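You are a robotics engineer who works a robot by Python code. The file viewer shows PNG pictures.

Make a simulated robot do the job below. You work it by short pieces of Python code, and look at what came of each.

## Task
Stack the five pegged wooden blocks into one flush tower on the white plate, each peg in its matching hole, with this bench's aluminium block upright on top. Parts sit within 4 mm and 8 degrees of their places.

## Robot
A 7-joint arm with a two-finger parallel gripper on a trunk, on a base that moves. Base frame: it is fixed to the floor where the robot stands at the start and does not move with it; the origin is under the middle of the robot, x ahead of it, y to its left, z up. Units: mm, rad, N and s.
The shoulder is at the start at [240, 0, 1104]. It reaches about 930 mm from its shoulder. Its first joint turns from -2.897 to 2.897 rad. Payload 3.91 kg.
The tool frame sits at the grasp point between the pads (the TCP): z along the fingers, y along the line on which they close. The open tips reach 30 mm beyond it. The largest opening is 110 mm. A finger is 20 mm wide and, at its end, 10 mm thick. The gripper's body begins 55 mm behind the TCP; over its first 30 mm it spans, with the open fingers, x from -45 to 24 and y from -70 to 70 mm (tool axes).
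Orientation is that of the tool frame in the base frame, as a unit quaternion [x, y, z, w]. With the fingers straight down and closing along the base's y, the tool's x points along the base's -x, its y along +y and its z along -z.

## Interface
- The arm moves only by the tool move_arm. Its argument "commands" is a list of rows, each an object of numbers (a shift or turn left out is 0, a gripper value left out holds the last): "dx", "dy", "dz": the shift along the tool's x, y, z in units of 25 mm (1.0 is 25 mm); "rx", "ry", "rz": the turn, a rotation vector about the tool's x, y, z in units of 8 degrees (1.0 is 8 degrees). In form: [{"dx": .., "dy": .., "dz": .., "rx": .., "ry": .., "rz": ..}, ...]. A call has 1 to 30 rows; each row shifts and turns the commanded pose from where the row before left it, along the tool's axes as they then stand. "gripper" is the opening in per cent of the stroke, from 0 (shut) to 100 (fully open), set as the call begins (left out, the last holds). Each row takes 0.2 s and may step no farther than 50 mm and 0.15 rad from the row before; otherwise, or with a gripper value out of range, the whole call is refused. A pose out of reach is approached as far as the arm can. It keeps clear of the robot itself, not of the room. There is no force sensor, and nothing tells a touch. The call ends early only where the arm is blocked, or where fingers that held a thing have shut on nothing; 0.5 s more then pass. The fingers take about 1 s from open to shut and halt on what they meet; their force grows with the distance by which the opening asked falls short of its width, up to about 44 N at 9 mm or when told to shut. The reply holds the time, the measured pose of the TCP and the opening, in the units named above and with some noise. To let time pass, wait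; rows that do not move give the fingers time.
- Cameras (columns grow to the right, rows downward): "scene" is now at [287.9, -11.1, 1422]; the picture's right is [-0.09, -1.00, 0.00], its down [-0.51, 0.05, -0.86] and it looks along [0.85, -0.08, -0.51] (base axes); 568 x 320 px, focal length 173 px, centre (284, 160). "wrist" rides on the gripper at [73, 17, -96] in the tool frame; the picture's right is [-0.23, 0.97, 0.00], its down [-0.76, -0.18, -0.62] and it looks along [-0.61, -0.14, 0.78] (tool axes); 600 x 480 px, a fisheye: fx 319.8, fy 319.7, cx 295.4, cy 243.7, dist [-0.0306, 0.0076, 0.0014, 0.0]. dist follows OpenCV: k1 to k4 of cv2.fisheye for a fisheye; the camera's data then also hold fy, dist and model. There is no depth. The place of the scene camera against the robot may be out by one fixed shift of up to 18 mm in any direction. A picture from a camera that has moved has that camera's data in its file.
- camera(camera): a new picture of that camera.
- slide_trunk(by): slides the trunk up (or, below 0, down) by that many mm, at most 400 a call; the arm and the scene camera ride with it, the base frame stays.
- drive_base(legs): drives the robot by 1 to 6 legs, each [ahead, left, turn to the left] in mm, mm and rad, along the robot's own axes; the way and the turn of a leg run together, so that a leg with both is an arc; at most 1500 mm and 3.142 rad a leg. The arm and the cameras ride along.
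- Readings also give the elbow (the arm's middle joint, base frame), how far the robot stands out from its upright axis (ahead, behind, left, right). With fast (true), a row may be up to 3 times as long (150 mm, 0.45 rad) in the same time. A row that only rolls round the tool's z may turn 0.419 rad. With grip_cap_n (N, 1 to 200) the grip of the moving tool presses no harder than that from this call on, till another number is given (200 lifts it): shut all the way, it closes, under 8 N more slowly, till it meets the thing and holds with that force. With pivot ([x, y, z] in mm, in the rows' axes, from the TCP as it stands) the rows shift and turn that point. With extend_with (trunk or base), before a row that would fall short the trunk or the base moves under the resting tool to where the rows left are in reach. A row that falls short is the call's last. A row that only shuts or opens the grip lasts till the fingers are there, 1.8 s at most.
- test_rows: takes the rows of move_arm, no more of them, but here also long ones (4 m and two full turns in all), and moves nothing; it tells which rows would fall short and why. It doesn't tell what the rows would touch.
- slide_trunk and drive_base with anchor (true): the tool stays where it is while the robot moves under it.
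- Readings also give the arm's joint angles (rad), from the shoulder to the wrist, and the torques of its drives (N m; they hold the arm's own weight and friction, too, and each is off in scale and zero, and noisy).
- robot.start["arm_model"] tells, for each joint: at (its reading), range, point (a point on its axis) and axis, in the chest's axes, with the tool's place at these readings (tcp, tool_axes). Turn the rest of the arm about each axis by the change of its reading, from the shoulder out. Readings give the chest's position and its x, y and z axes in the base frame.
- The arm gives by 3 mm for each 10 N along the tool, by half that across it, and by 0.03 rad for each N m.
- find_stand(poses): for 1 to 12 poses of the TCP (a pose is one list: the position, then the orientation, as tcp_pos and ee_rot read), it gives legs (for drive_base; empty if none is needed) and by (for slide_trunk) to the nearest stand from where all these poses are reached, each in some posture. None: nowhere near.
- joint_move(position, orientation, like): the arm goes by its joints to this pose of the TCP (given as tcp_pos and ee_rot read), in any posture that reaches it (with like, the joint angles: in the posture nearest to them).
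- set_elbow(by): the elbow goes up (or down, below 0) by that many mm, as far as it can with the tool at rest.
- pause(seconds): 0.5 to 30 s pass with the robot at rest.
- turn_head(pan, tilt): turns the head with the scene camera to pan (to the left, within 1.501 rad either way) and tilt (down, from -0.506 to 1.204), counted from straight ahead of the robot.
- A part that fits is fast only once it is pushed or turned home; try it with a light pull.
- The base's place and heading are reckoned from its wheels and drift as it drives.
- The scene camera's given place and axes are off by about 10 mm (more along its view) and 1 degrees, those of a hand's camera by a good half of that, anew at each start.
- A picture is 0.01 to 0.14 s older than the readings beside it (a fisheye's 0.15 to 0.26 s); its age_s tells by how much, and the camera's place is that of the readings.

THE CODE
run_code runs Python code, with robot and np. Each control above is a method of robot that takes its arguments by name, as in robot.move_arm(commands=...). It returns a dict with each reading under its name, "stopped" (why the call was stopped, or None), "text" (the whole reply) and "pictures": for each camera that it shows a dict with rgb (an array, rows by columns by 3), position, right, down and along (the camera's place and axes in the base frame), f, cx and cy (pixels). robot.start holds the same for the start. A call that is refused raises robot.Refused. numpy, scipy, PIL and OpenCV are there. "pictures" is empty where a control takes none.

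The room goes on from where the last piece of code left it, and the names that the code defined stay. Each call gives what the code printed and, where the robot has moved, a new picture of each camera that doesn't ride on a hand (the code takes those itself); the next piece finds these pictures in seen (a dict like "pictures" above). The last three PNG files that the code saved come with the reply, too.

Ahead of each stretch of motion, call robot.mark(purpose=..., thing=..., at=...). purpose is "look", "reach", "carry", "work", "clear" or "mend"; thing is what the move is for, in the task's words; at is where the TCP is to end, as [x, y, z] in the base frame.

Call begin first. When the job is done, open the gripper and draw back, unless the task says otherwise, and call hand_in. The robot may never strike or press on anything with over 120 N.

Request:
begin()

```text
The code runs in /workdir/runs/start0.
clock: 0.0
tcp_pos: [510.0, -45.7, 1138.0]
ee_rot: [0.0, 1.0, 0.0, 0.0]
width: 109.9
joint angles: [1.344, 1.775, -0.869, 2.285, -0.923, 1.923, -2.007]
joint torques: [-1.58, 10.75, 6.12, -3.83, -0.04, 0.22, 0.06]
elbow: [345.0, -333.8, 1197.6]
trunk travel left (down, up): [-619.0, 64.0]
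robot x, y, heading: [-0.2, -1.4, -0.002]
stands out: [558.0, 340.0, 340.0, 398.0]
chest position: [141.2, -0.3, 1103.2]
chest axes: [[1.0, 0.0, 0.0], [0.0, 1.0, 0.0], [0.0, 0.0, 1.0]]
head pan, tilt: [-0.094, 0.539]
at 0 s; pictures: scene
```

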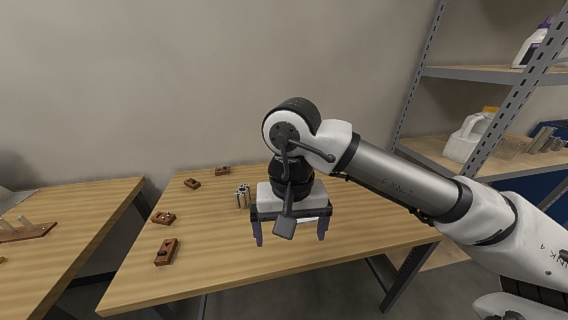

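```python
from PIL import Image
print(robot.start.keys())
print(robot.start['arm_model'])
s=robot.camera(camera='scene'); w=robot.camera(camera='wrist')
print(s['text'])
ps=s['pictures']['scene']; pw=w['pictures']['wrist']
print({k:v for k,v in ps.items() if k!='rgb'}); print({k:v for k,v in pw.items() if k!='rgb'})
Image.fromarray(ps['rgb']).resize((568*3,320*3),Image.LANCZOS).save('s0.png')
Image.fromarray(pw['rgb']).resize((1200,960),Image.LANCZOS).save('w0.png')
```

```text
dict_keys(['stopped', 'text', 'clock', 'tcp_pos', 'ee_rot', 'width', 'joint angles', 'joint torques', 'elbow', 'trunk travel left (down, up)', 'robot x, y, heading', 'stands out', 'chest position', 'chest axes', 'head pan, tilt', 'pictures', 'arm_model'])
{'at': [1.34338, 1.77552, -0.8697, 2.28376, -0.92293, 1.92283, -2.00678], 'range': [[-2.86234, 2.86234], [-1.15192, 2.16421], [-2.56563, 2.56563], [0.03491, 2.56563], [-2.86234, 2.86234], [-2.00713, 2.00713], [-3.00197, 3.00197]], 'point': [[100.0, 0.0, 100.0], [100.0, 0.0, 0.0], [123.8, -103.0, 22.0], [204.7, -332.8, 95.5], [272.7, -253.3, 155.2], [369.7, -45.0, 239.6], [369.8, -45.0, 169.6]], 'axis': [[0.0, 0.0, -1.0], [-0.9743, -0.2254, 0.0], [0.2207, -0.9539, 0.2033], [-0.6635, 0.0059, 0.7481], [0.3963, 0.8509, 0.3447], [-0.9064, 0.4224, -0.0005], [0.0004, -0.0003, -1.0]], 'slides': [False, False, False, False, False, False, False], 'tcp': [369.8, -45.1, 34.6], 'tool_axes': [[-1.0, 0.0, -0.0004], [0.0, 1.0, -0.0003], [0.0004, -0.0003, -1.0]]}
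taken
{'position': array([ 287.9,  -11.1, 1422. ]), 'right': array([-0.0944, -0.9955,  0.    ]), 'down': array([-0.5119,  0.0485, -0.8577]), 'along': array([ 0.8539, -0.081 , -0.5142]), 'f': 173.3, 'cx': 284.0, 'cy': 160.0, 'age_s': 0.118}
{'position': array([ 437.1,  -28.1, 1233.7]), 'right': array([2.287e-01, 9.734e-01, 2.000e-04]), 'down': array([ 0.7608, -0.1789,  0.6238]), 'along': array([ 0.6072, -0.1426, -0.7817]), 'f': 319.8, 'cx': 295.4, 'cy': 243.7, 'fy': 319.7, 'dist': array([-0.0306,  0.0076,  0.0014,  0.    ]), 'model': 'fisheye', 'age_s': 0.193}
at 0 s; pictures: s0.png, w0.png
```

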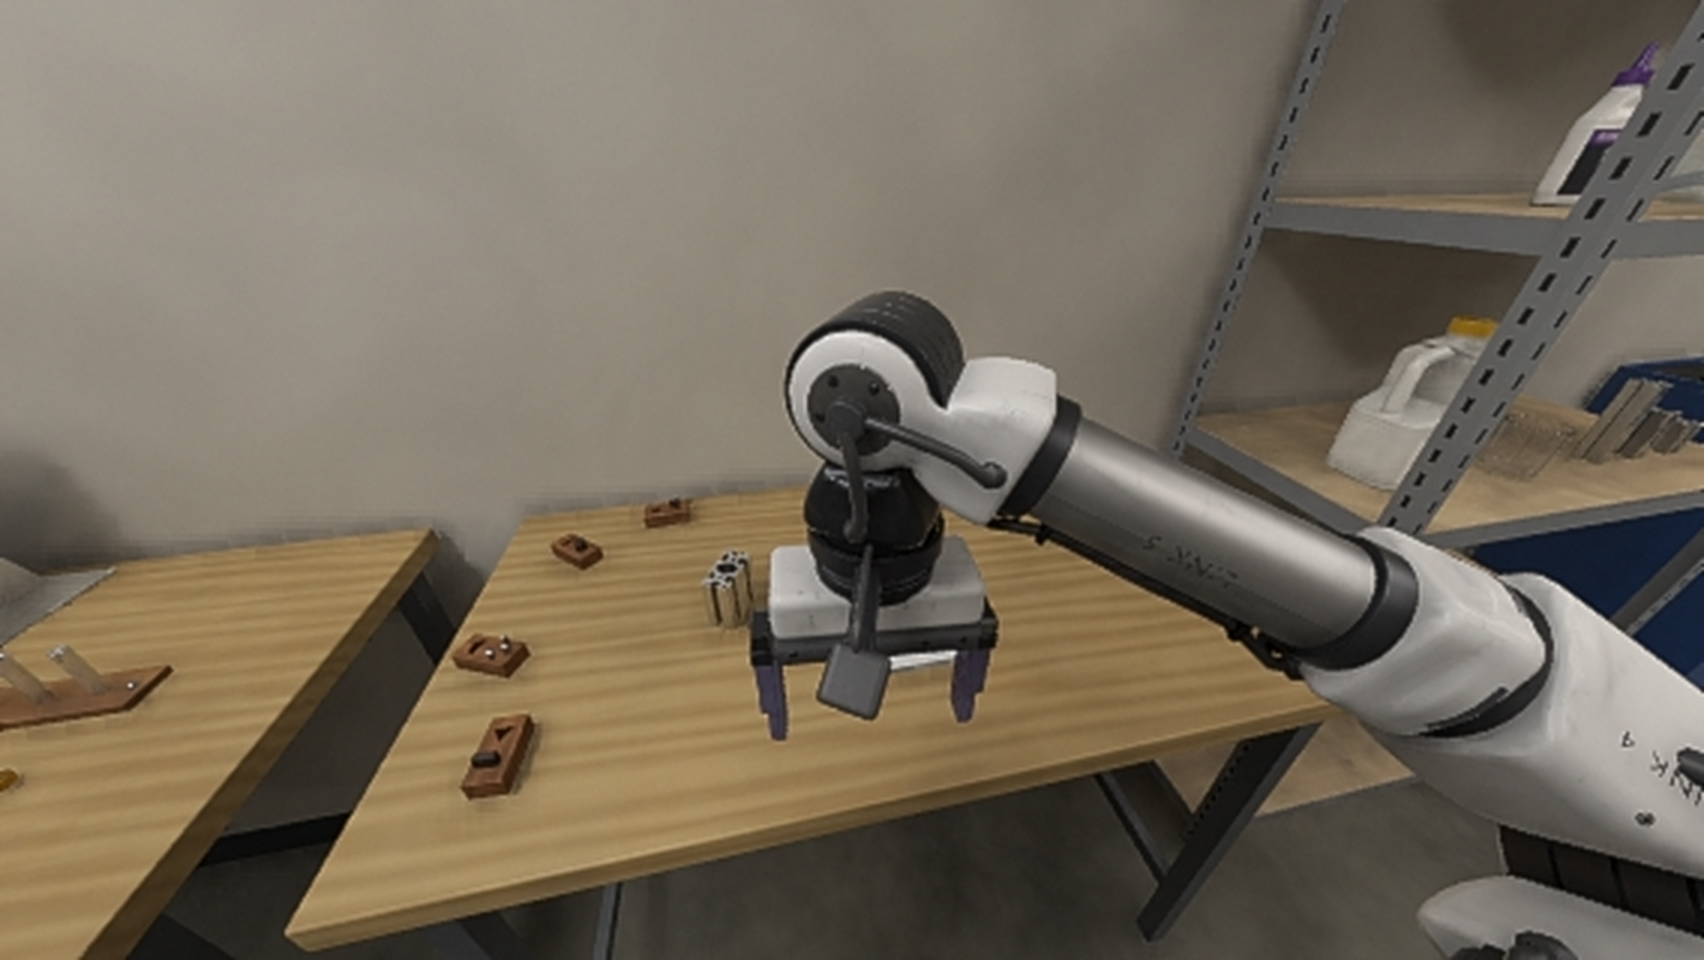

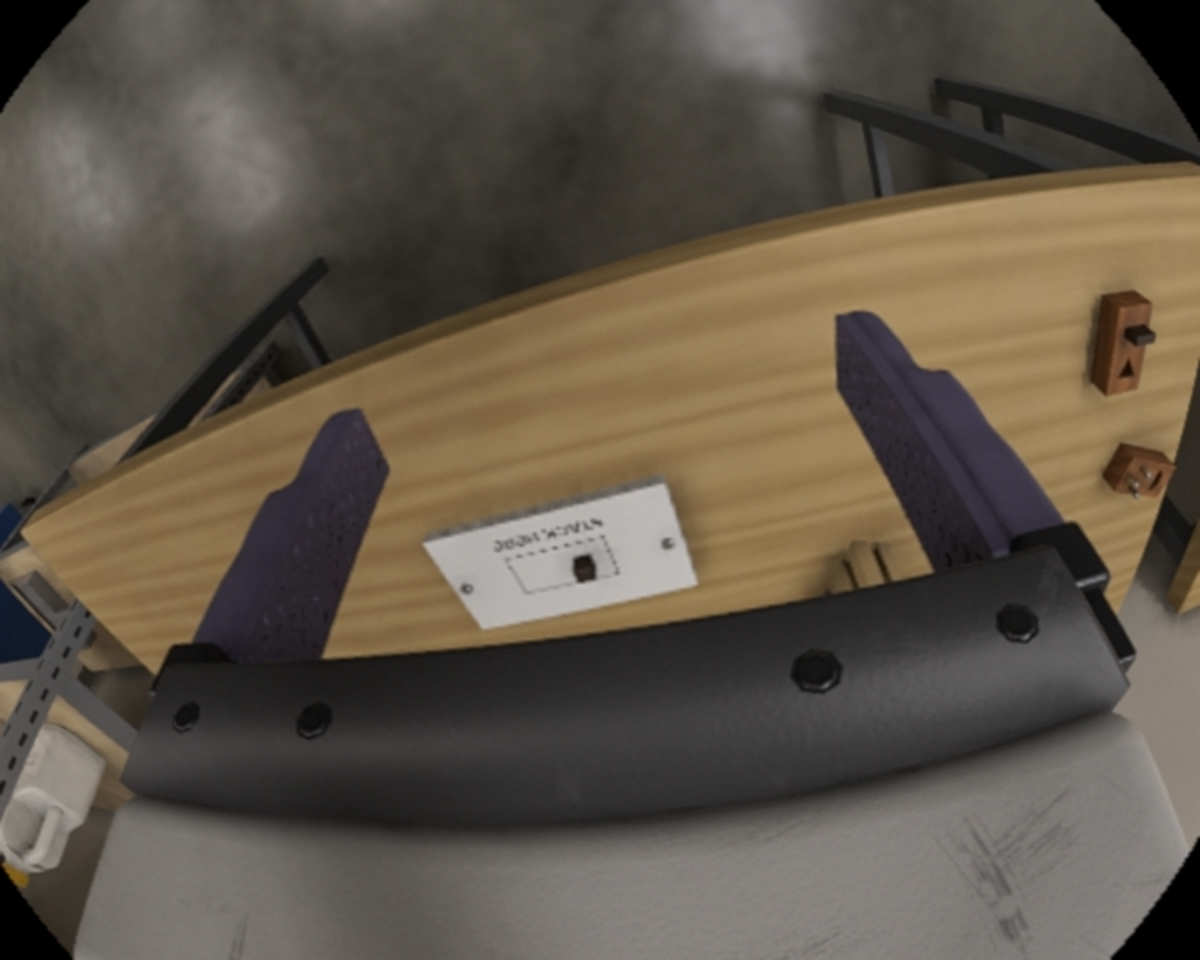

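```python
import cv2
from scipy.spatial.transform import Rotation as Rot
def ray(p,u,v):
    if p.get('model')=='fisheye':
        x=(u-p['cx'])/p['f']; y=(v-p['cy'])/p['fy']; rd=np.hypot(x,y); k=p['dist']; th=rd
        for i in range(20):
            th=rd/(1+k[0]*th**2+k[1]*th**4+k[2]*th**6+k[3]*th**8)
        s=np.sin(th)/max(rd,1e-9); d=np.array([x*s,y*s,np.cos(th)])
    else:
        d=np.array([(u-p['cx'])/p['f'],(v-p['cy'])/p['f'],1.]); d/=np.linalg.norm(d)
    d=d[0]*np.array(p['right'])+d[1]*np.array(p['down'])+d[2]*np.array(p['along'])
    return d/np.linalg.norm(d)
def onz(p,u,v,z):
    d=ray(p,u,v); o=np.array(p['position']); return o+d*(z-o[2])/d[2]
def proj(p,X):
    X=np.asarray(X,float); D=X-np.array(p['position'])
    x=D@np.array(p['right']); y=D@np.array(p['down']); z=D@np.array(p['along'])
    if p.get('model')=='fisheye':
        r=np.hypot(x,y); th=np.arctan2(r,z); k=p['dist']
        rd=th*(1+k[0]*th**2+k[1]*th**4+k[2]*th**6+k[3]*th**8); r=np.maximum(r,1e-9)
        return np.stack([p['cx']+p['f']*rd*x/r,p['cy']+p['fy']*rd*y/r],-1)
    return np.stack([p['cx']+p['f']*x/z,p['cy']+p['f']*y/z],-1)
def tri(obs):
    A=np.zeros((3,3)); b=np.zeros(3)
    for p,u,v in obs:
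        d=ray(p,u,v); M=np.eye(3)-np.outer(d,d); A+=M; b+=M@np.array(p['position'])
    X=np.linalg.solve(A,b)
    return X,[np.round(proj(p,X)-[u,v],1) for p,u,v in obs]
def crop(p,u0,v0,u1,v1,s,name=None):
    rgb=p['rgb'] if isinstance(p,dict) else p
    im=Image.fromarray(np.clip(rgb,0,255).astype(np.uint8)[v0:v1,u0:u1]).resize(((u1-u0)*s,(v1-v0)*s),Image.BICUBIC)
    if name: im.save(name)
    return im
def avg(cam,n=8):
    ims=[robot.camera(camera=cam)['pictures'][cam] for i in range(n)]
    p=dict(ims[-1]); p['rgb']=np.mean([i['rgb'].astype(float) for i in ims],0).round().astype(np.uint8)
    for k in ['position','right','down','along']: p[k]=np.mean([i[k] for i in ims],0)
    return p
ps0=avg('scene'); pw0=avg('wrist')
print(tri([(ps0,502/3,734/3),(pw0,1128/2,369/2)]))
print(tri([(ps0,483/3,757/3),(pw0,1143/2,335/2)]))
print(tri([(ps0,489/3,652/3),(pw0,1146/2,476/2)]))
crop(ps0,140,150,270,280,8,'a.png'); crop(pw0,200,225,360,325,7,'b.png'); crop(pw0,520,130,600,260,8,'c.png')
print(robot.camera(camera='scene').keys())
```

```text
(array([663.84025505, 329.18028171, 907.54510093]), [array([ 0.4, -2.3]), array([-0.8, -4.4])])
(array([633.03954187, 331.80952161, 914.26649796]), [array([ 0.3, -1.9]), array([-0.9, -3.6])])
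(array([779.55025082, 395.24499504, 909.53034723]), [array([ 0.9, -2. ]), array([ 0.2, -4.2])])
dict_keys(['stopped', 'text', 'taken', 'pictures'])
at 0 s; pictures: a.png, b.png, c.png
```

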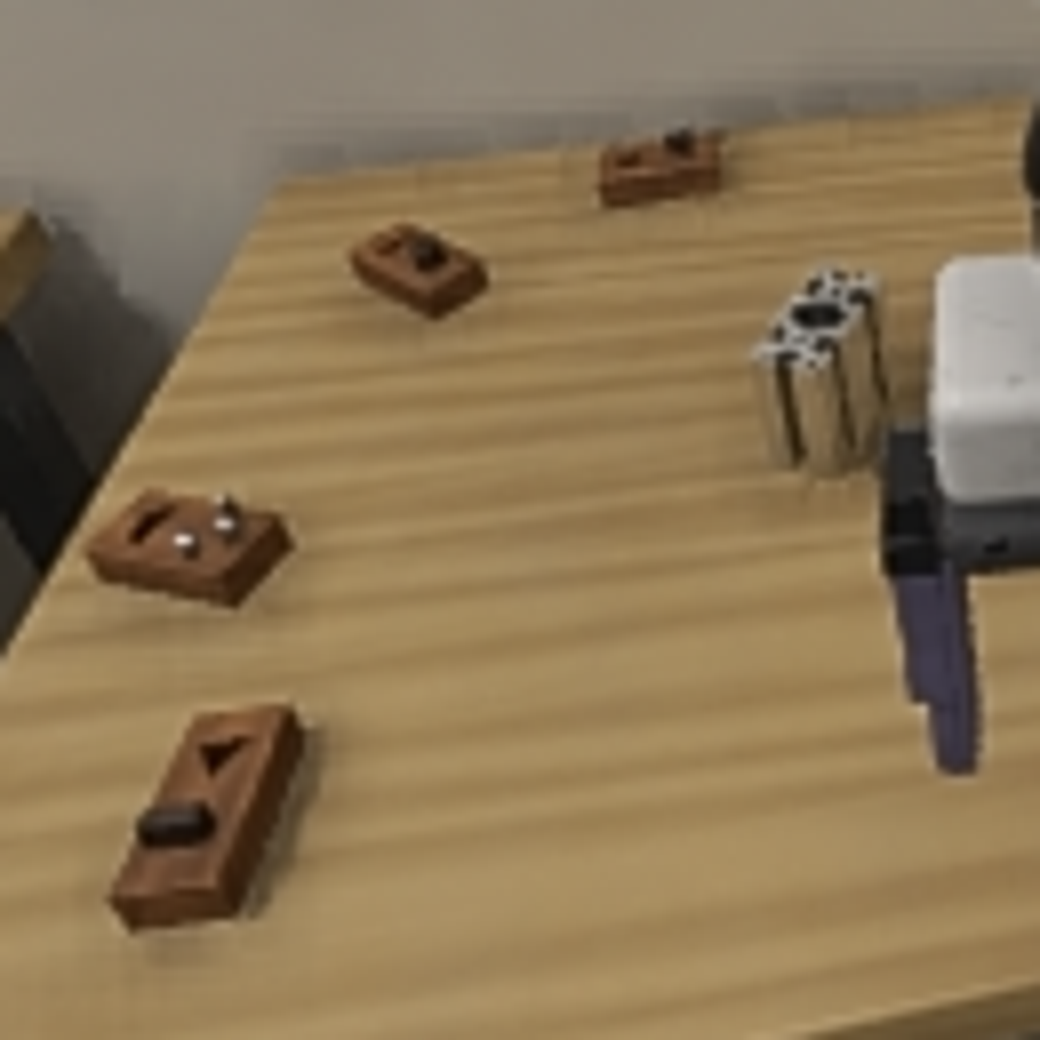

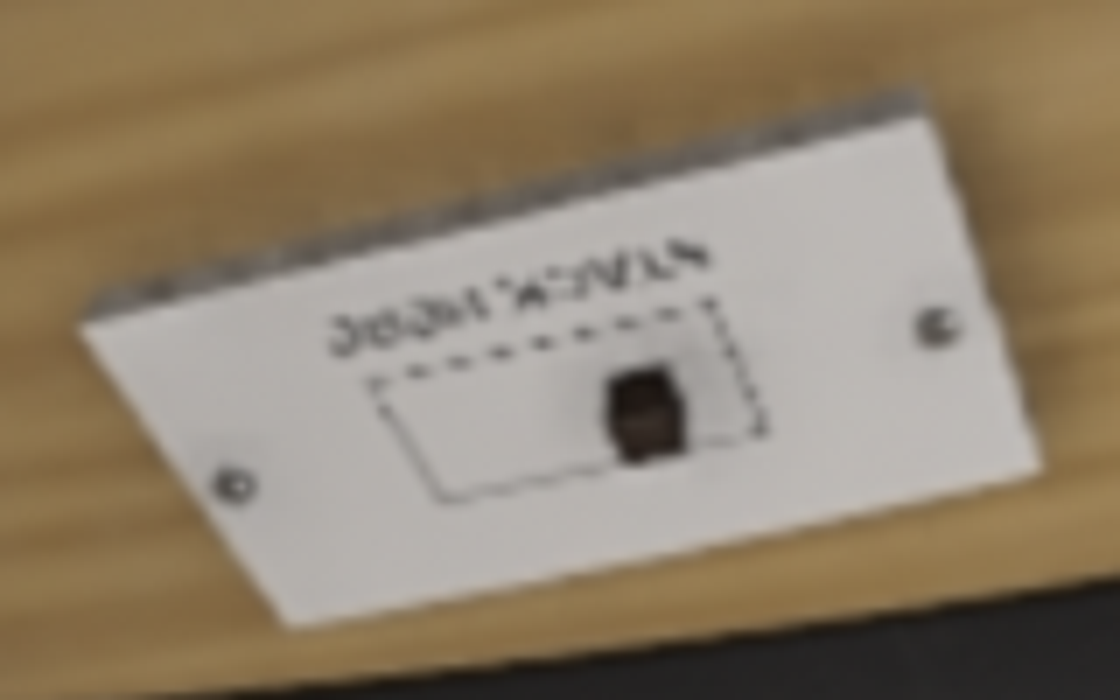

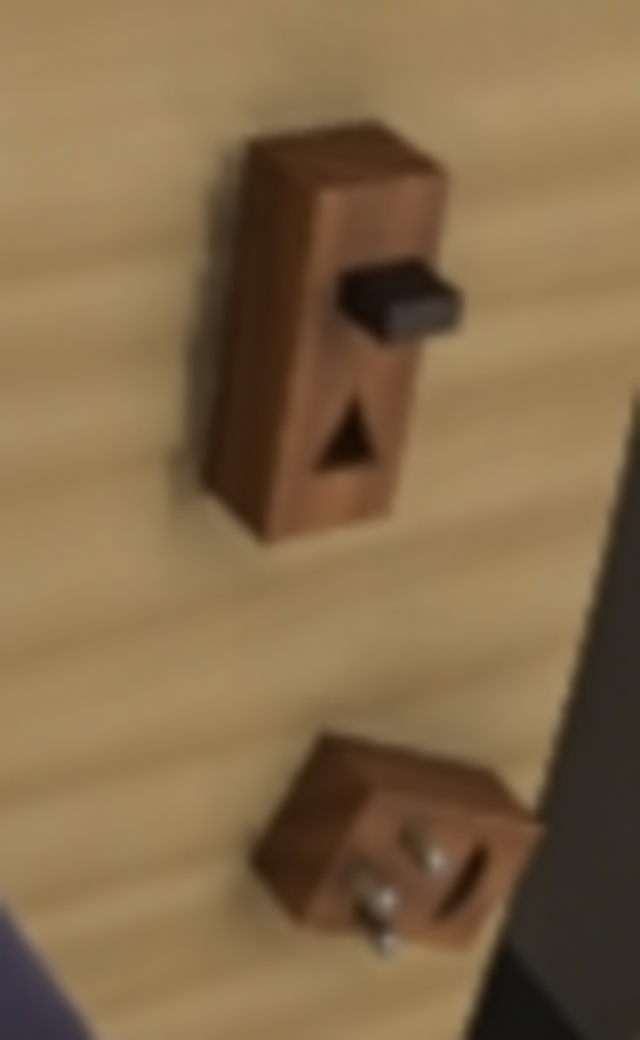

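```python
np.set_printoptions(precision=1,suppress=True)
for z in (860,880,900):
    print('z',z)
    for n,(u,v) in dict(A=(210,800),B=(190,530),C=(415,260),D=(660,160)).items():
        print(n,onz(ps0,140+u/8,150+v/8,z+25))
    print('alu',onz(ps0,140+820/8,150+315/8,z+70), onz(ps0,140+830/8,150+475/8,z))
    pl=[onz(pw0,200+u/7-.5,225+v/7-.5,z+8) for u,v in [(78,328),(928,115),(1045,468),(288,630),(372,385),(712,300),(765,435),(443,500)]]
    print(np.array(pl))
    pl=[onz(pw0,520+u/8-.5,130+v/8-.5,z+25) for u,v in [(322,190),(445,172),(390,515),(268,545)]]
    print(np.array(pl))
    print('table',[onz(ps0,u/3,v/3,z) for u,v in [(288,932),(524,519),(805,485),(1320,707)]])
crop(ps0,240,160,380,260,8,'a.png')
crop(ps0,0,150,160,320,6,'b.png')
```

```text
z 860
A [652.9 336.2 885. ]
B [798.2 412.7 885. ]
C [1006.9  379.1  885. ]
D [1105.1  251.   885. ]
alu [877.  112.4 930. ] [828.7 110.4 860. ]
[[ 745.6 -241.6  868. ]
 [ 728.4  -41.5  868. ]
 [ 842.6  -30.4  868. ]
 [ 860.5 -231.1  868. ]
 [ 777.8 -179.5  868. ]
 [ 769.2  -96.8  868. ]
 [ 814.6  -94.1  868. ]
 [ 819.6 -175.2  868. ]]
[[629.9 332.7 885. ]
 [628.5 370.5 885. ]
 [708.6 375.9 885. ]
 [710.5 337.2 885. ]]
table [array([516. , 453.3, 860. ]), array([1137.9,  523.8,  860. ]), array([1210.3,   -0.9,  860. ]), array([ 632.8, -615.6,  860. ])]
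z 880
A [639.3 323.2 905. ]
B [779.2 396.9 905. ]
C [980.2 364.5 905. ]
D [1074.7  241.2  905. ]
alu [853.  107.4 950. ] [809.5 106.1 880. ]
[[ 728.7 -230.   888. ]
 [ 712.4  -40.8  888. ]
 [ 820.4  -30.2  888. ]
 [ 837.3 -220.   888. ]
 [ 759.1 -171.3  888. ]
 [ 751.   -93.   888. ]
 [ 793.9  -90.5  888. ]
 [ 798.7 -167.1  888. ]]
[[618.9 312.  905. ]
 [617.5 347.7 905. ]
 [693.  352.8 905. ]
 [694.8 316.2 905. ]]
table [array([507.8, 436.8, 880. ]), array([1107.7,  504.8,  880. ]), array([1177.5,   -1.3,  880. ]), array([ 620.5, -594.1,  880. ])]
z 900
A [625.7 310.3 925. ]
B [760.2 381.1 925. ]
C [953.4 350.  925. ]
D [1044.3  231.4  925. ]
alu [829.1 102.4 970. ] [790.2 101.8 900. ]
[[ 711.8 -218.3  908. ]
 [ 696.5  -40.1  908. ]
 [ 798.2  -30.1  908. ]
 [ 814.2 -208.9  908. ]
 [ 740.5 -163.   908. ]
 [ 732.8  -89.3  908. ]
 [ 773.3  -86.8  908. ]
 [ 777.7 -159.1  908. ]]
[[607.8 291.3 925. ]
 [606.6 324.8 925. ]
 [677.4 329.6 925. ]
 [679.1 295.3 925. ]]
table [array([499.7, 420.3, 900. ]), array([1077.4,  485.8,  900. ]), array([1144.7,   -1.6,  900. ]), array([ 608.3, -572.6,  900. ])]
at 0 s; pictures: a.png, b.png
```

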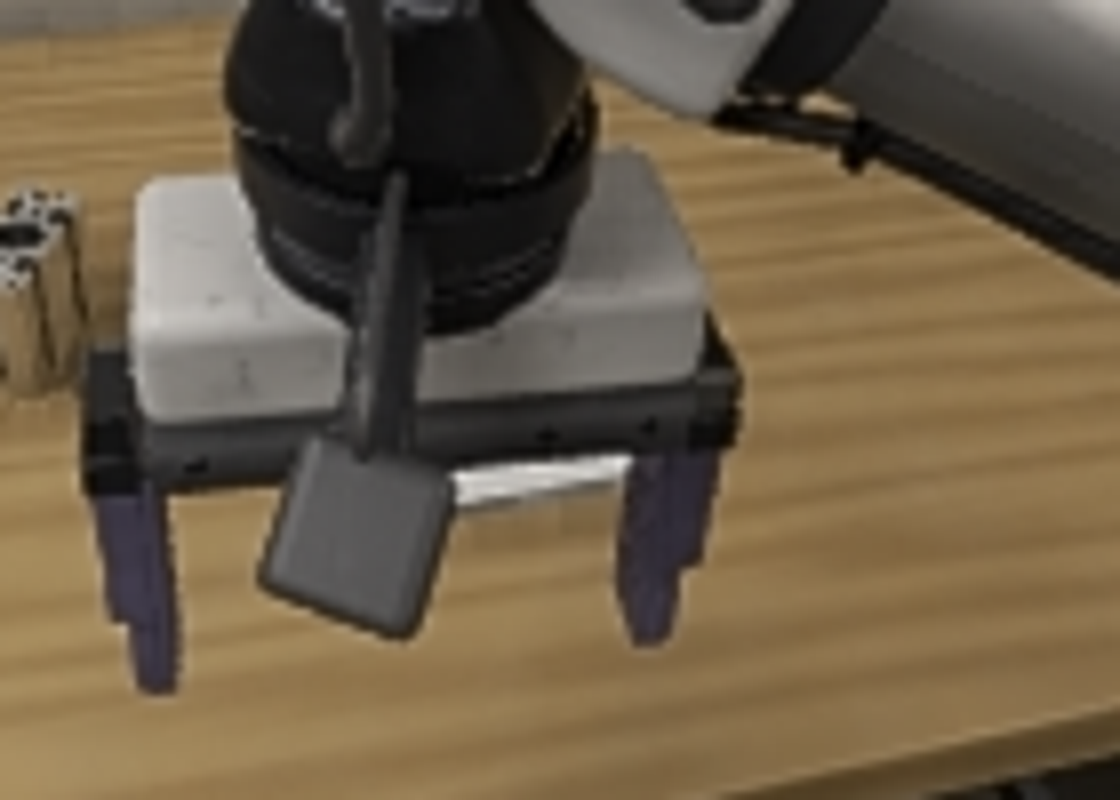

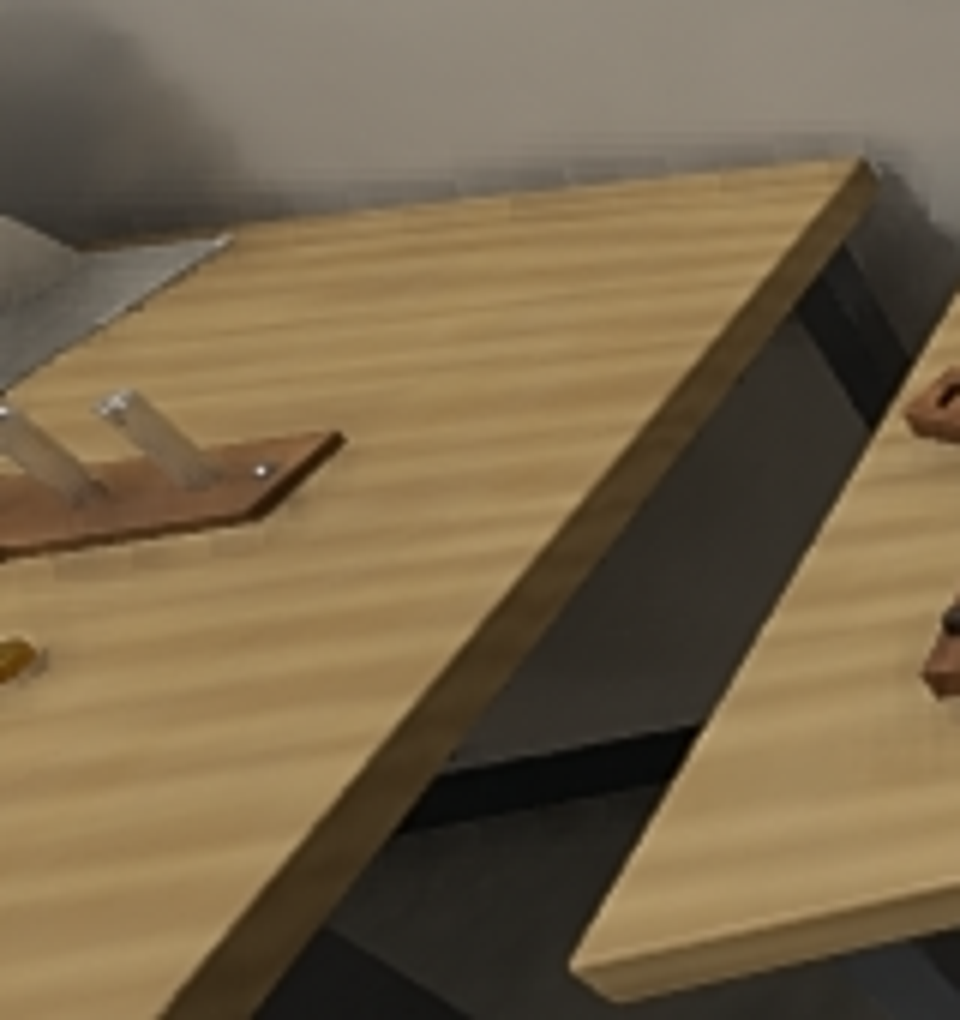

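```python
print('right front foot',onz(ps0,1150/3,938/3,0), onz(pw0,322/2,265/2,0))
print('left front foot',onz(pw0,828/2,102/2,0), 'other bench',onz(pw0,938/2,88/2,0))
print('edge wrist',np.array([onz(pw0,u/2,v/2,860) for u,v in [(25,530),(300,385),(600,283),(900,207),(1150,175)]]))
def Rdown(yaw):  # yaw: direction (rad) in which the hand camera looks (= -tool x)
    return Rot.from_euler('z',yaw)*Rot.from_quat([0,1,0,0])
def pose(p,yaw): return list(map(float,p))+list(map(float,Rdown(yaw).as_quat()))
P=[pose([795,-136,900],np.radians(96)),pose([795,-136,1100],np.radians(96)),pose([670,355,895],0),pose([800,410,895],0.8),pose([1005,380,895],0.8),pose([1105,250,895],1.6),pose([870,112,930],0)]
print(robot.find_stand(poses=P))
for n,c in dict(B=[(88,552),(150,492),(285,515),(222,580)],C=[(350,255),(402,222),(487,262),(428,300)],D=[(600,150),(718,135),(722,165),(600,180)],A=[(110,895),(195,712),(295,705),(220,888)]).items():
    X=np.array([onz(ps0,140+u/8-.5,150+v/8-.5,885) for u,v in c]); print(n,X[:,:2].tolist() and X[:,:2], np.linalg.norm(X-np.roll(X,1,0),axis=1))
```

```text
right front foot [ 678.6 -693.     0. ] [ 679.5 -668.7    0. ]
left front foot [582.1 403.3   0. ] other bench [561.3 654.4   0. ]
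edge wrist [[ 638.8 -749.3  860. ]
 [ 588.1 -277.8  860. ]
 [ 572.4  -54.   860. ]
 [ 552.4  144.3  860. ]
 [ 532.   379.4  860. ]]
{'stopped': None, 'text': 'legs: [[300.0, 75.0, 0.0]]\nby: 0.0', 'legs': [[300.0, 75.0, 0.0]], 'by': 0.0, 'pictures': {}}
B [[791.6 458.1]
 [828.5 448.2]
 [806.5 373.7]
 [768.2 385.9]] [75.9 38.3 77.7 40.2]
C [[1020.3  425.2]
 [1053.   405.6]
 [1005.   337.8]
 [ 970.7  361.3]] [80.9 38.1 83.1 41.6]
D [[1127.1  299. ]
 [1138.9  220.4]
 [1100.1  211.1]
 [1089.6  290. ]] [38.6 79.5 39.9 79.6]
A [[618.6 358.1]
 [696.9 364.3]
 [696.3 323. ]
 [617.4 317.6]] [40.5 78.5 41.3 79. ]
at 0 s; pictures: scene
```

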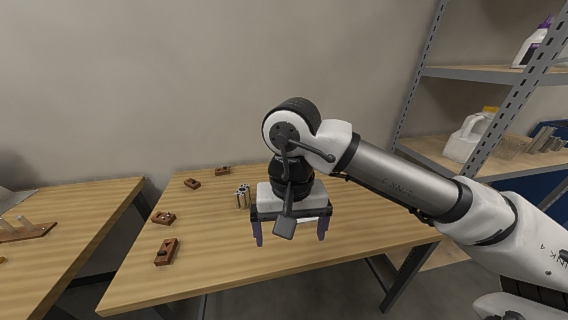

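```python
AM=robot.start['arm_model']
AX=np.array(AM['axis']); AX/=np.linalg.norm(AX,axis=1)[:,None]; PT=np.array(AM['point']); Q0=np.array(AM['at']); RNG=np.array(AM['range'])
def fk(q,allp=False):
    R=np.eye(3); t=np.zeros(3); pts=[]
    for i in range(7):
        pts.append(R@PT[i]+t)
        Ri=Rot.from_rotvec(AX[i]*(q[i]-Q0[i])).as_matrix(); ti=PT[i]-Ri@PT[i]
        t=R@ti+t; R=R@Ri
    p=R@np.array(AM['tcp'])+t; Rt=R@np.array(AM['tool_axes']).T
    return (p,Rt,np.array(pts)) if allp else (p,Rt)
for x in (950,1000,1050,1100,1150,1200,1250,1300,1400,1500):
    print(x,robot.find_stand(poses=[pose([x,50,900],0)])['text'].replace('\n',' '))
for yaw in (0,0.8,1.7,-1.4):
    print(yaw,robot.find_stand(poses=[pose([1113,255,895],yaw)])['text'].replace('\n',' '))
```

```text
950 legs: [[150.0, 0.0, 0.0]] by: 0.0
1000 legs: [[225.0, 0.0, 0.0]] by: 0.0
1050 legs: [[225.0, 75.0, 0.0]] by: 0.0
1100 legs: [[300.0, 0.0, 0.0]] by: 0.0
1150 legs: [[375.0, 0.0, 0.0]] by: 0.0
1200 legs: [[375.0, 75.0, 0.0]] by: 0.0
1250 legs: [[375.0, 75.0, 0.0]] by: 0.0
1300 legs: [[375.0, 75.0, 0.0]] by: 0.0
1400 legs: None by: None
1500 legs: None by: None
0 legs: [[375.0, 0.0, 0.0]] by: 0.0
0.8 legs: [[375.0, 0.0, 0.0]] by: 0.0
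1.7 legs: [[375.0, 0.0, 0.0]] by: 0.0
-1.4 legs: [[375.0, 0.0, 0.0]] by: 0.0
at 0 s; pictures: scene
```

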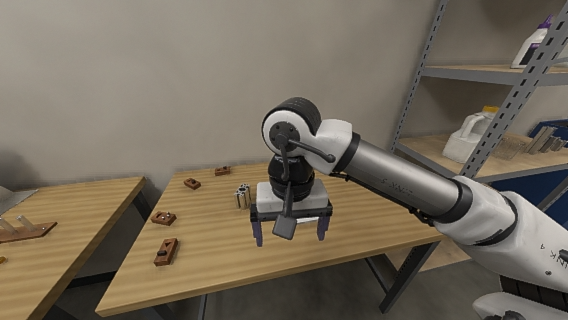

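```python
robot.mark(purpose='reach',thing='pegged wooden blocks',at=[800,14,1138])
r=robot.drive_base(legs=[[290,60,0]]); print(r['text'])
robot.mark(purpose='look',thing='pegged wooden blocks and white plate',at=[800,14,1138])
r=robot.turn_head(pan=0.15,tilt=0.98); print(r['text'])
last=r
ps1=avg('scene'); pw1=avg('wrist')
crop(ps1,0,0,568,320,3,'a.png'); crop(pw1,0,0,600,480,2,'b.png')
```

```text
clock: 2.3
tcp_pos: [799.7, 16.2, 1137.8]
ee_rot: [0.002, 1.0, 0.0, 0.0]
width: 109.9
joint angles: [1.344, 1.775, -0.869, 2.285, -0.923, 1.923, -2.007]
joint torques: [-1.5, 10.63, 6.16, -3.88, -0.03, 0.22, 0.05]
elbow: [634.4, -271.0, 1197.1]
trunk travel left (down, up): [-619.0, 64.0]
robot x, y, heading: [286.6, 61.2, -0.002]
stands out: [558.0, 340.0, 340.0, 398.0]
chest position: [429.0, 61.7, 1103.3]
chest axes: [[1.0, -0.0026, -0.0004], [0.0026, 1.0, 0.0], [0.0004, 0.0, 1.0]]
head pan, tilt: [-0.094, 0.539]
clock: 3.6
tcp_pos: [799.9, 16.3, 1138.1]
ee_rot: [0.001, 1.0, 0.0, 0.0]
width: 109.9
joint angles: [1.344, 1.775, -0.869, 2.285, -0.923, 1.923, -2.007]
joint torques: [-1.52, 10.98, 6.08, -3.75, -0.06, 0.25, 0.06]
elbow: [634.4, -271.0, 1197.1]
trunk travel left (down, up): [-619.0, 64.0]
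robot x, y, heading: [287.1, 61.3, -0.002]
stands out: [558.0, 340.0, 340.0, 398.0]
chest position: [429.2, 61.8, 1103.4]
chest axes: [[1.0, -0.0026, 0.0], [0.0026, 1.0, 0.0], [0.0, 0.0, 1.0]]
head pan, tilt: [0.152, 0.977]
at 4 s; pictures: scene, a.png, b.png
```

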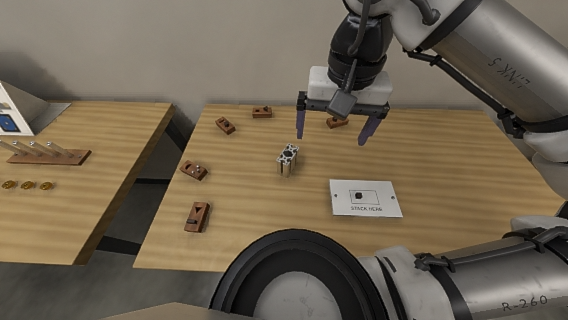

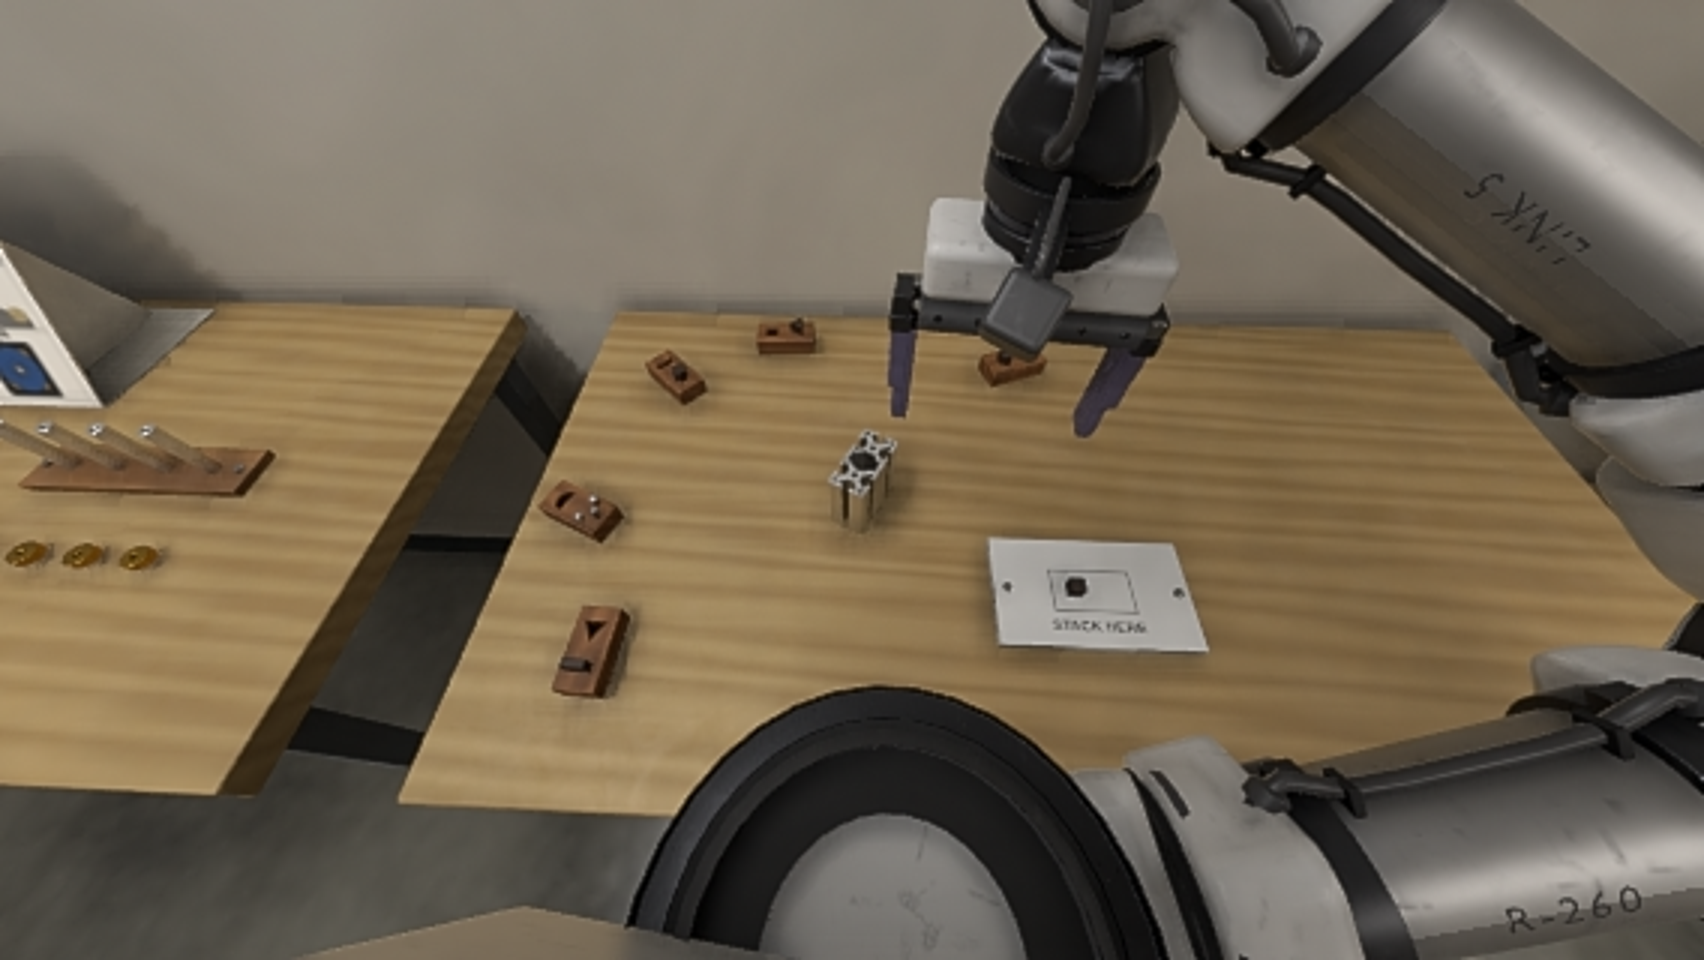

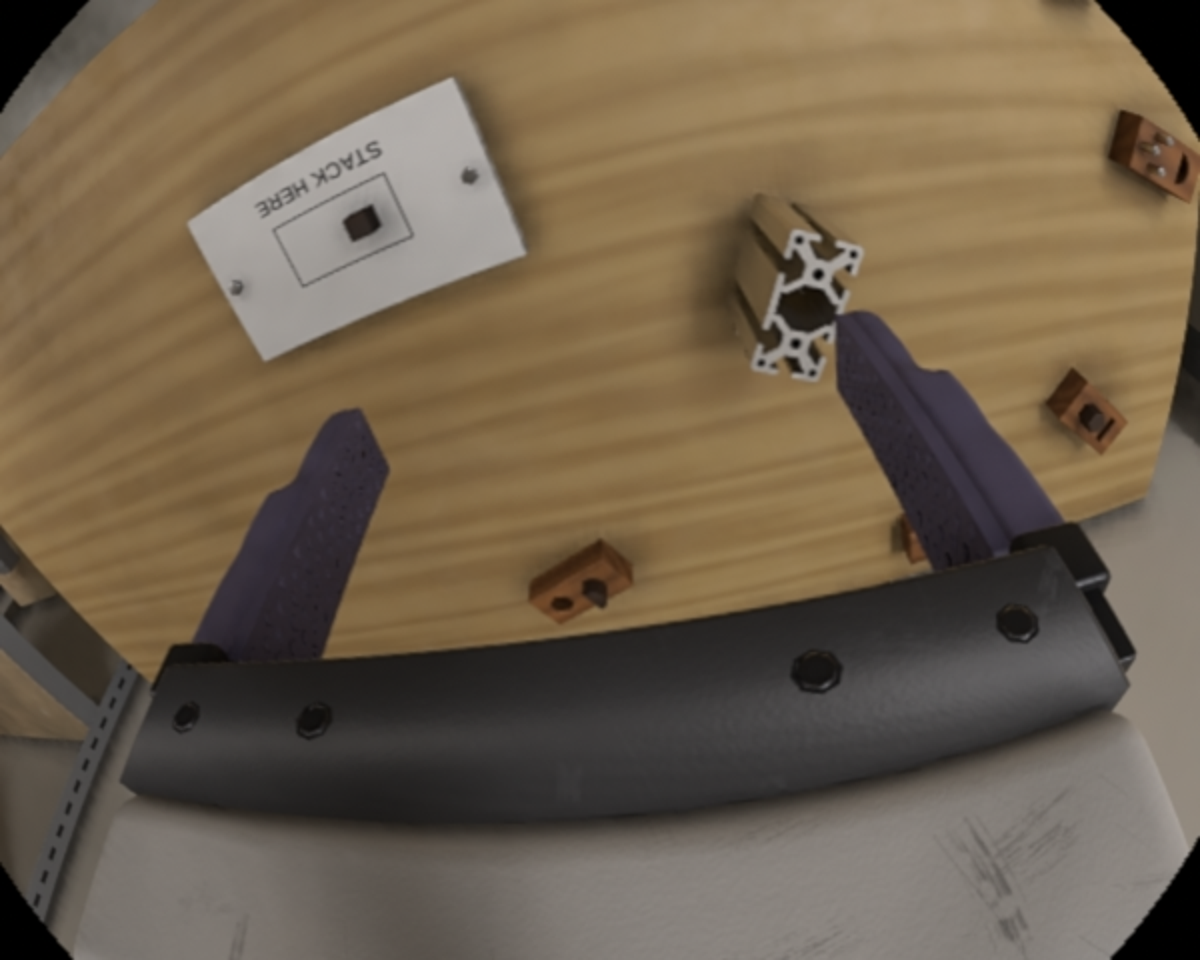

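```python
def bright(im,g=0.7): 
    a=np.asarray(im).astype(float)/255; return Image.fromarray((a**g*255).astype(np.uint8))
def mosaic(ims,name,cols=3,g=0.7):
    w=max(i.width for i in ims); h=max(i.height for i in ims); rows=(len(ims)+cols-1)//cols
    M=Image.new('RGB',(w*cols,h*rows))
    for k,i in enumerate(ims): M.paste(bright(i,g),((k%cols)*w,(k//cols)*h))
    M.save(name)
def cc(p,u,v,r,s): 
    H,W=p['rgb'].shape[:2]; u=int(min(max(u,r),W-r)); v=int(min(max(v,r),H-r)); return crop(p,u-r,v-r,u+r,v+r,s)
mosaic([cc(ps1,u,v,20,12) for u,v in [(197,217),(194,170),(225,125),(262,112),(337,121),(362,197)]],'a.png')
mosaic([cc(pw1,u,v,30,8) for u,v in [(578,78),(543,205),(291,290),(180,112),(403,135),(397,168)]],'b.png')
```

```text
at 4 s; pictures: a.png, b.png
```

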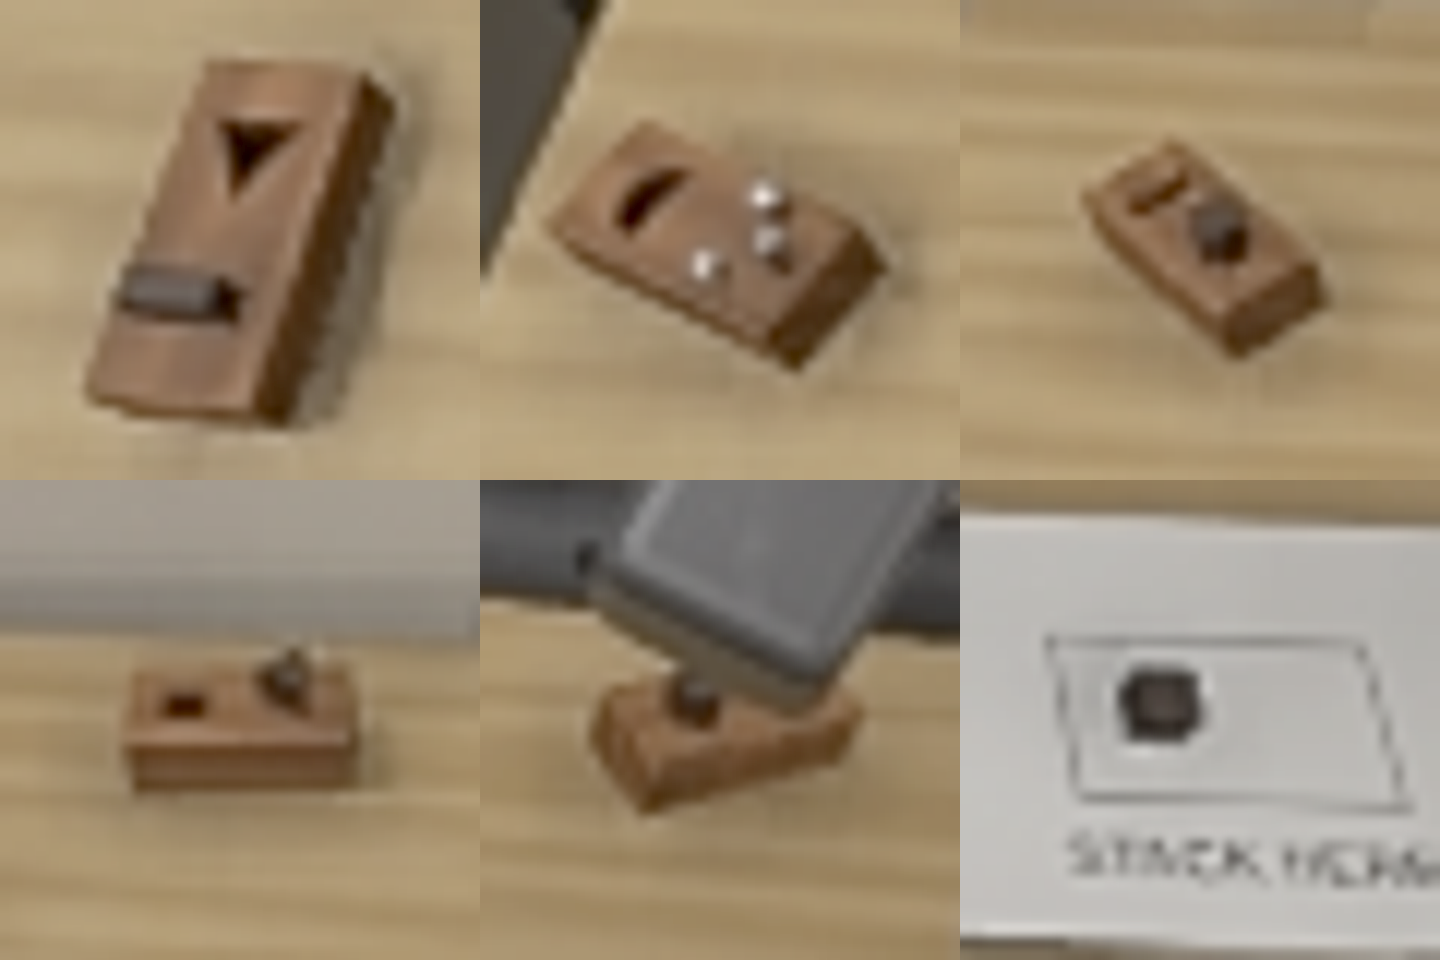

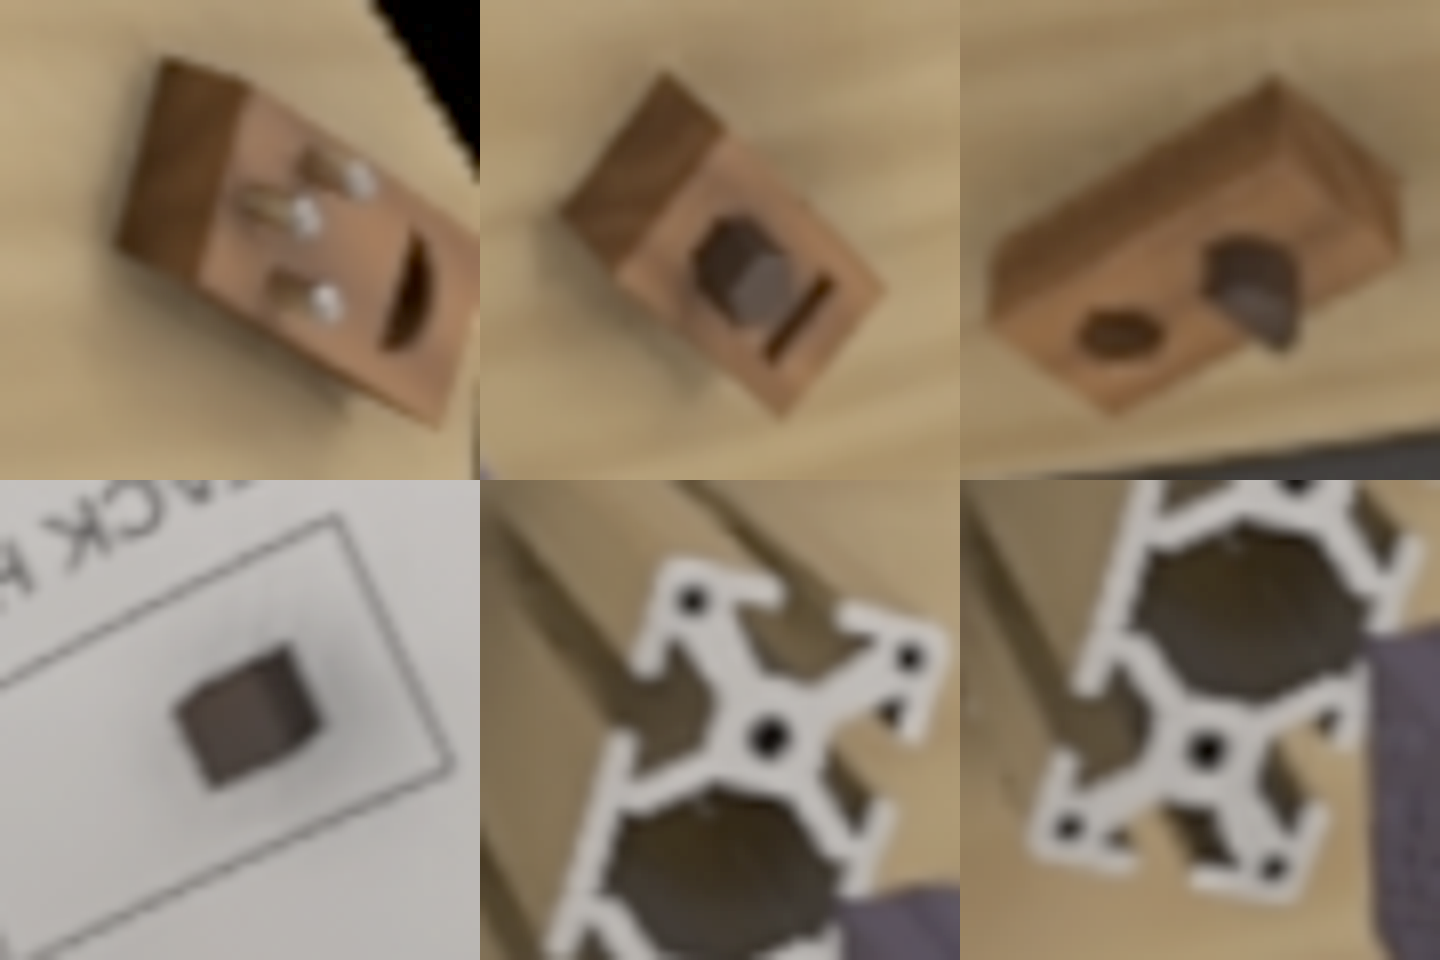

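```python
from PIL import ImageDraw
def ortho(p,c,z,r=60,s=4,yaw=0,grid=10):
    # top view: up = +x(rotated by yaw), left = +y
    n=int(2*r*s); a=(r-(np.arange(n)+.5)/s)
    LX,LY=np.meshgrid(a,a,indexing='ij')
    X=np.stack([c[0]+np.cos(yaw)*LX-np.sin(yaw)*LY,c[1]+np.sin(yaw)*LX+np.cos(yaw)*LY,np.full_like(LX,z)],-1)
    uv=proj(p,X).astype(np.float32)
    im=Image.fromarray(cv2.remap(p['rgb'],uv[...,0],uv[...,1],cv2.INTER_CUBIC))
    if grid:
        d=ImageDraw.Draw(im)
        for gx in np.arange(-(r//grid)*grid,r+1,grid):
            for gy in np.arange(-(r//grid)*grid,r+1,grid):
                u,v=(r-gy)*s,(r-gx)*s; k=4 if gx==0 and gy==0 else 1
                d.line([u-k,v,u+k,v],fill=(0,255,255)); d.line([u,v-k,u,v+k],fill=(0,255,255))
    return im
# plate corners from two wrist views
for a,b in zip([(78,328),(928,115),(1045,468),(288,630)],[(187,224),(454,77),(527,253),(266,361)]):
    print(tri([(pw0,200+a[0]/7-.5,225+a[1]/7-.5),(pw1,b[0]/2-.5,b[1]/2-.5)]))
G={n:onz(ps1,u,v,885) for n,(u,v) in dict(A=(195.5,216.5),B=(192,168.5),C=(224.5,124),D=(262,110.5),E=(337.5,120)).items()}
print(G)
print(tri([(ps1,864/3-.5,461/3-.5),(pw1,806/2-.5,308/2-.5),(ps0,140+820/8-.5,150+315/8-.5)]))
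mosaic([ortho(ps1,G[n],885) for n in 'ABCDE']+[ortho(ps1,[877,112],930)],'a.png')
mosaic([ortho(pw0,G['A'],885)]+[ortho(pw1,G[n],885) for n in 'BC']+[ortho(pw1,[795,-136],868),ortho(pw1,G['E'],885),ortho(pw1,[877,112],930)],'b.png')
```

```text
(array([ 734.2, -233.4,  881. ]), [array([ 0.3, -0.3]), array([-0.4,  0.3])])
(array([715.6, -39.7, 883.4]), [array([ 0.8, -0.5]), array([-1.1,  0.6])])
(array([826.5, -29.2, 882.1]), [array([ 0.5, -0.4]), array([-0.8,  0.5])])
(array([ 845.5, -223. ,  879.9]), [array([ 0.5, -0.5]), array([-0.8,  0.6])])
{'A': array([649.5, 341. , 885. ]), 'B': array([796.2, 419.9, 885. ]), 'C': array([1010.2,  383.3,  885. ]), 'D': array([1110.5,  253.6,  885. ]), 'E': array([1099.6,  -60.8,  885. ])}
(array([864.7, 111.6, 942.4]), [array([ 0.1, -0.4]), array([-0.1, -0.6]), array([0. , 0.1])])
at 4 s; pictures: a.png, b.png
```

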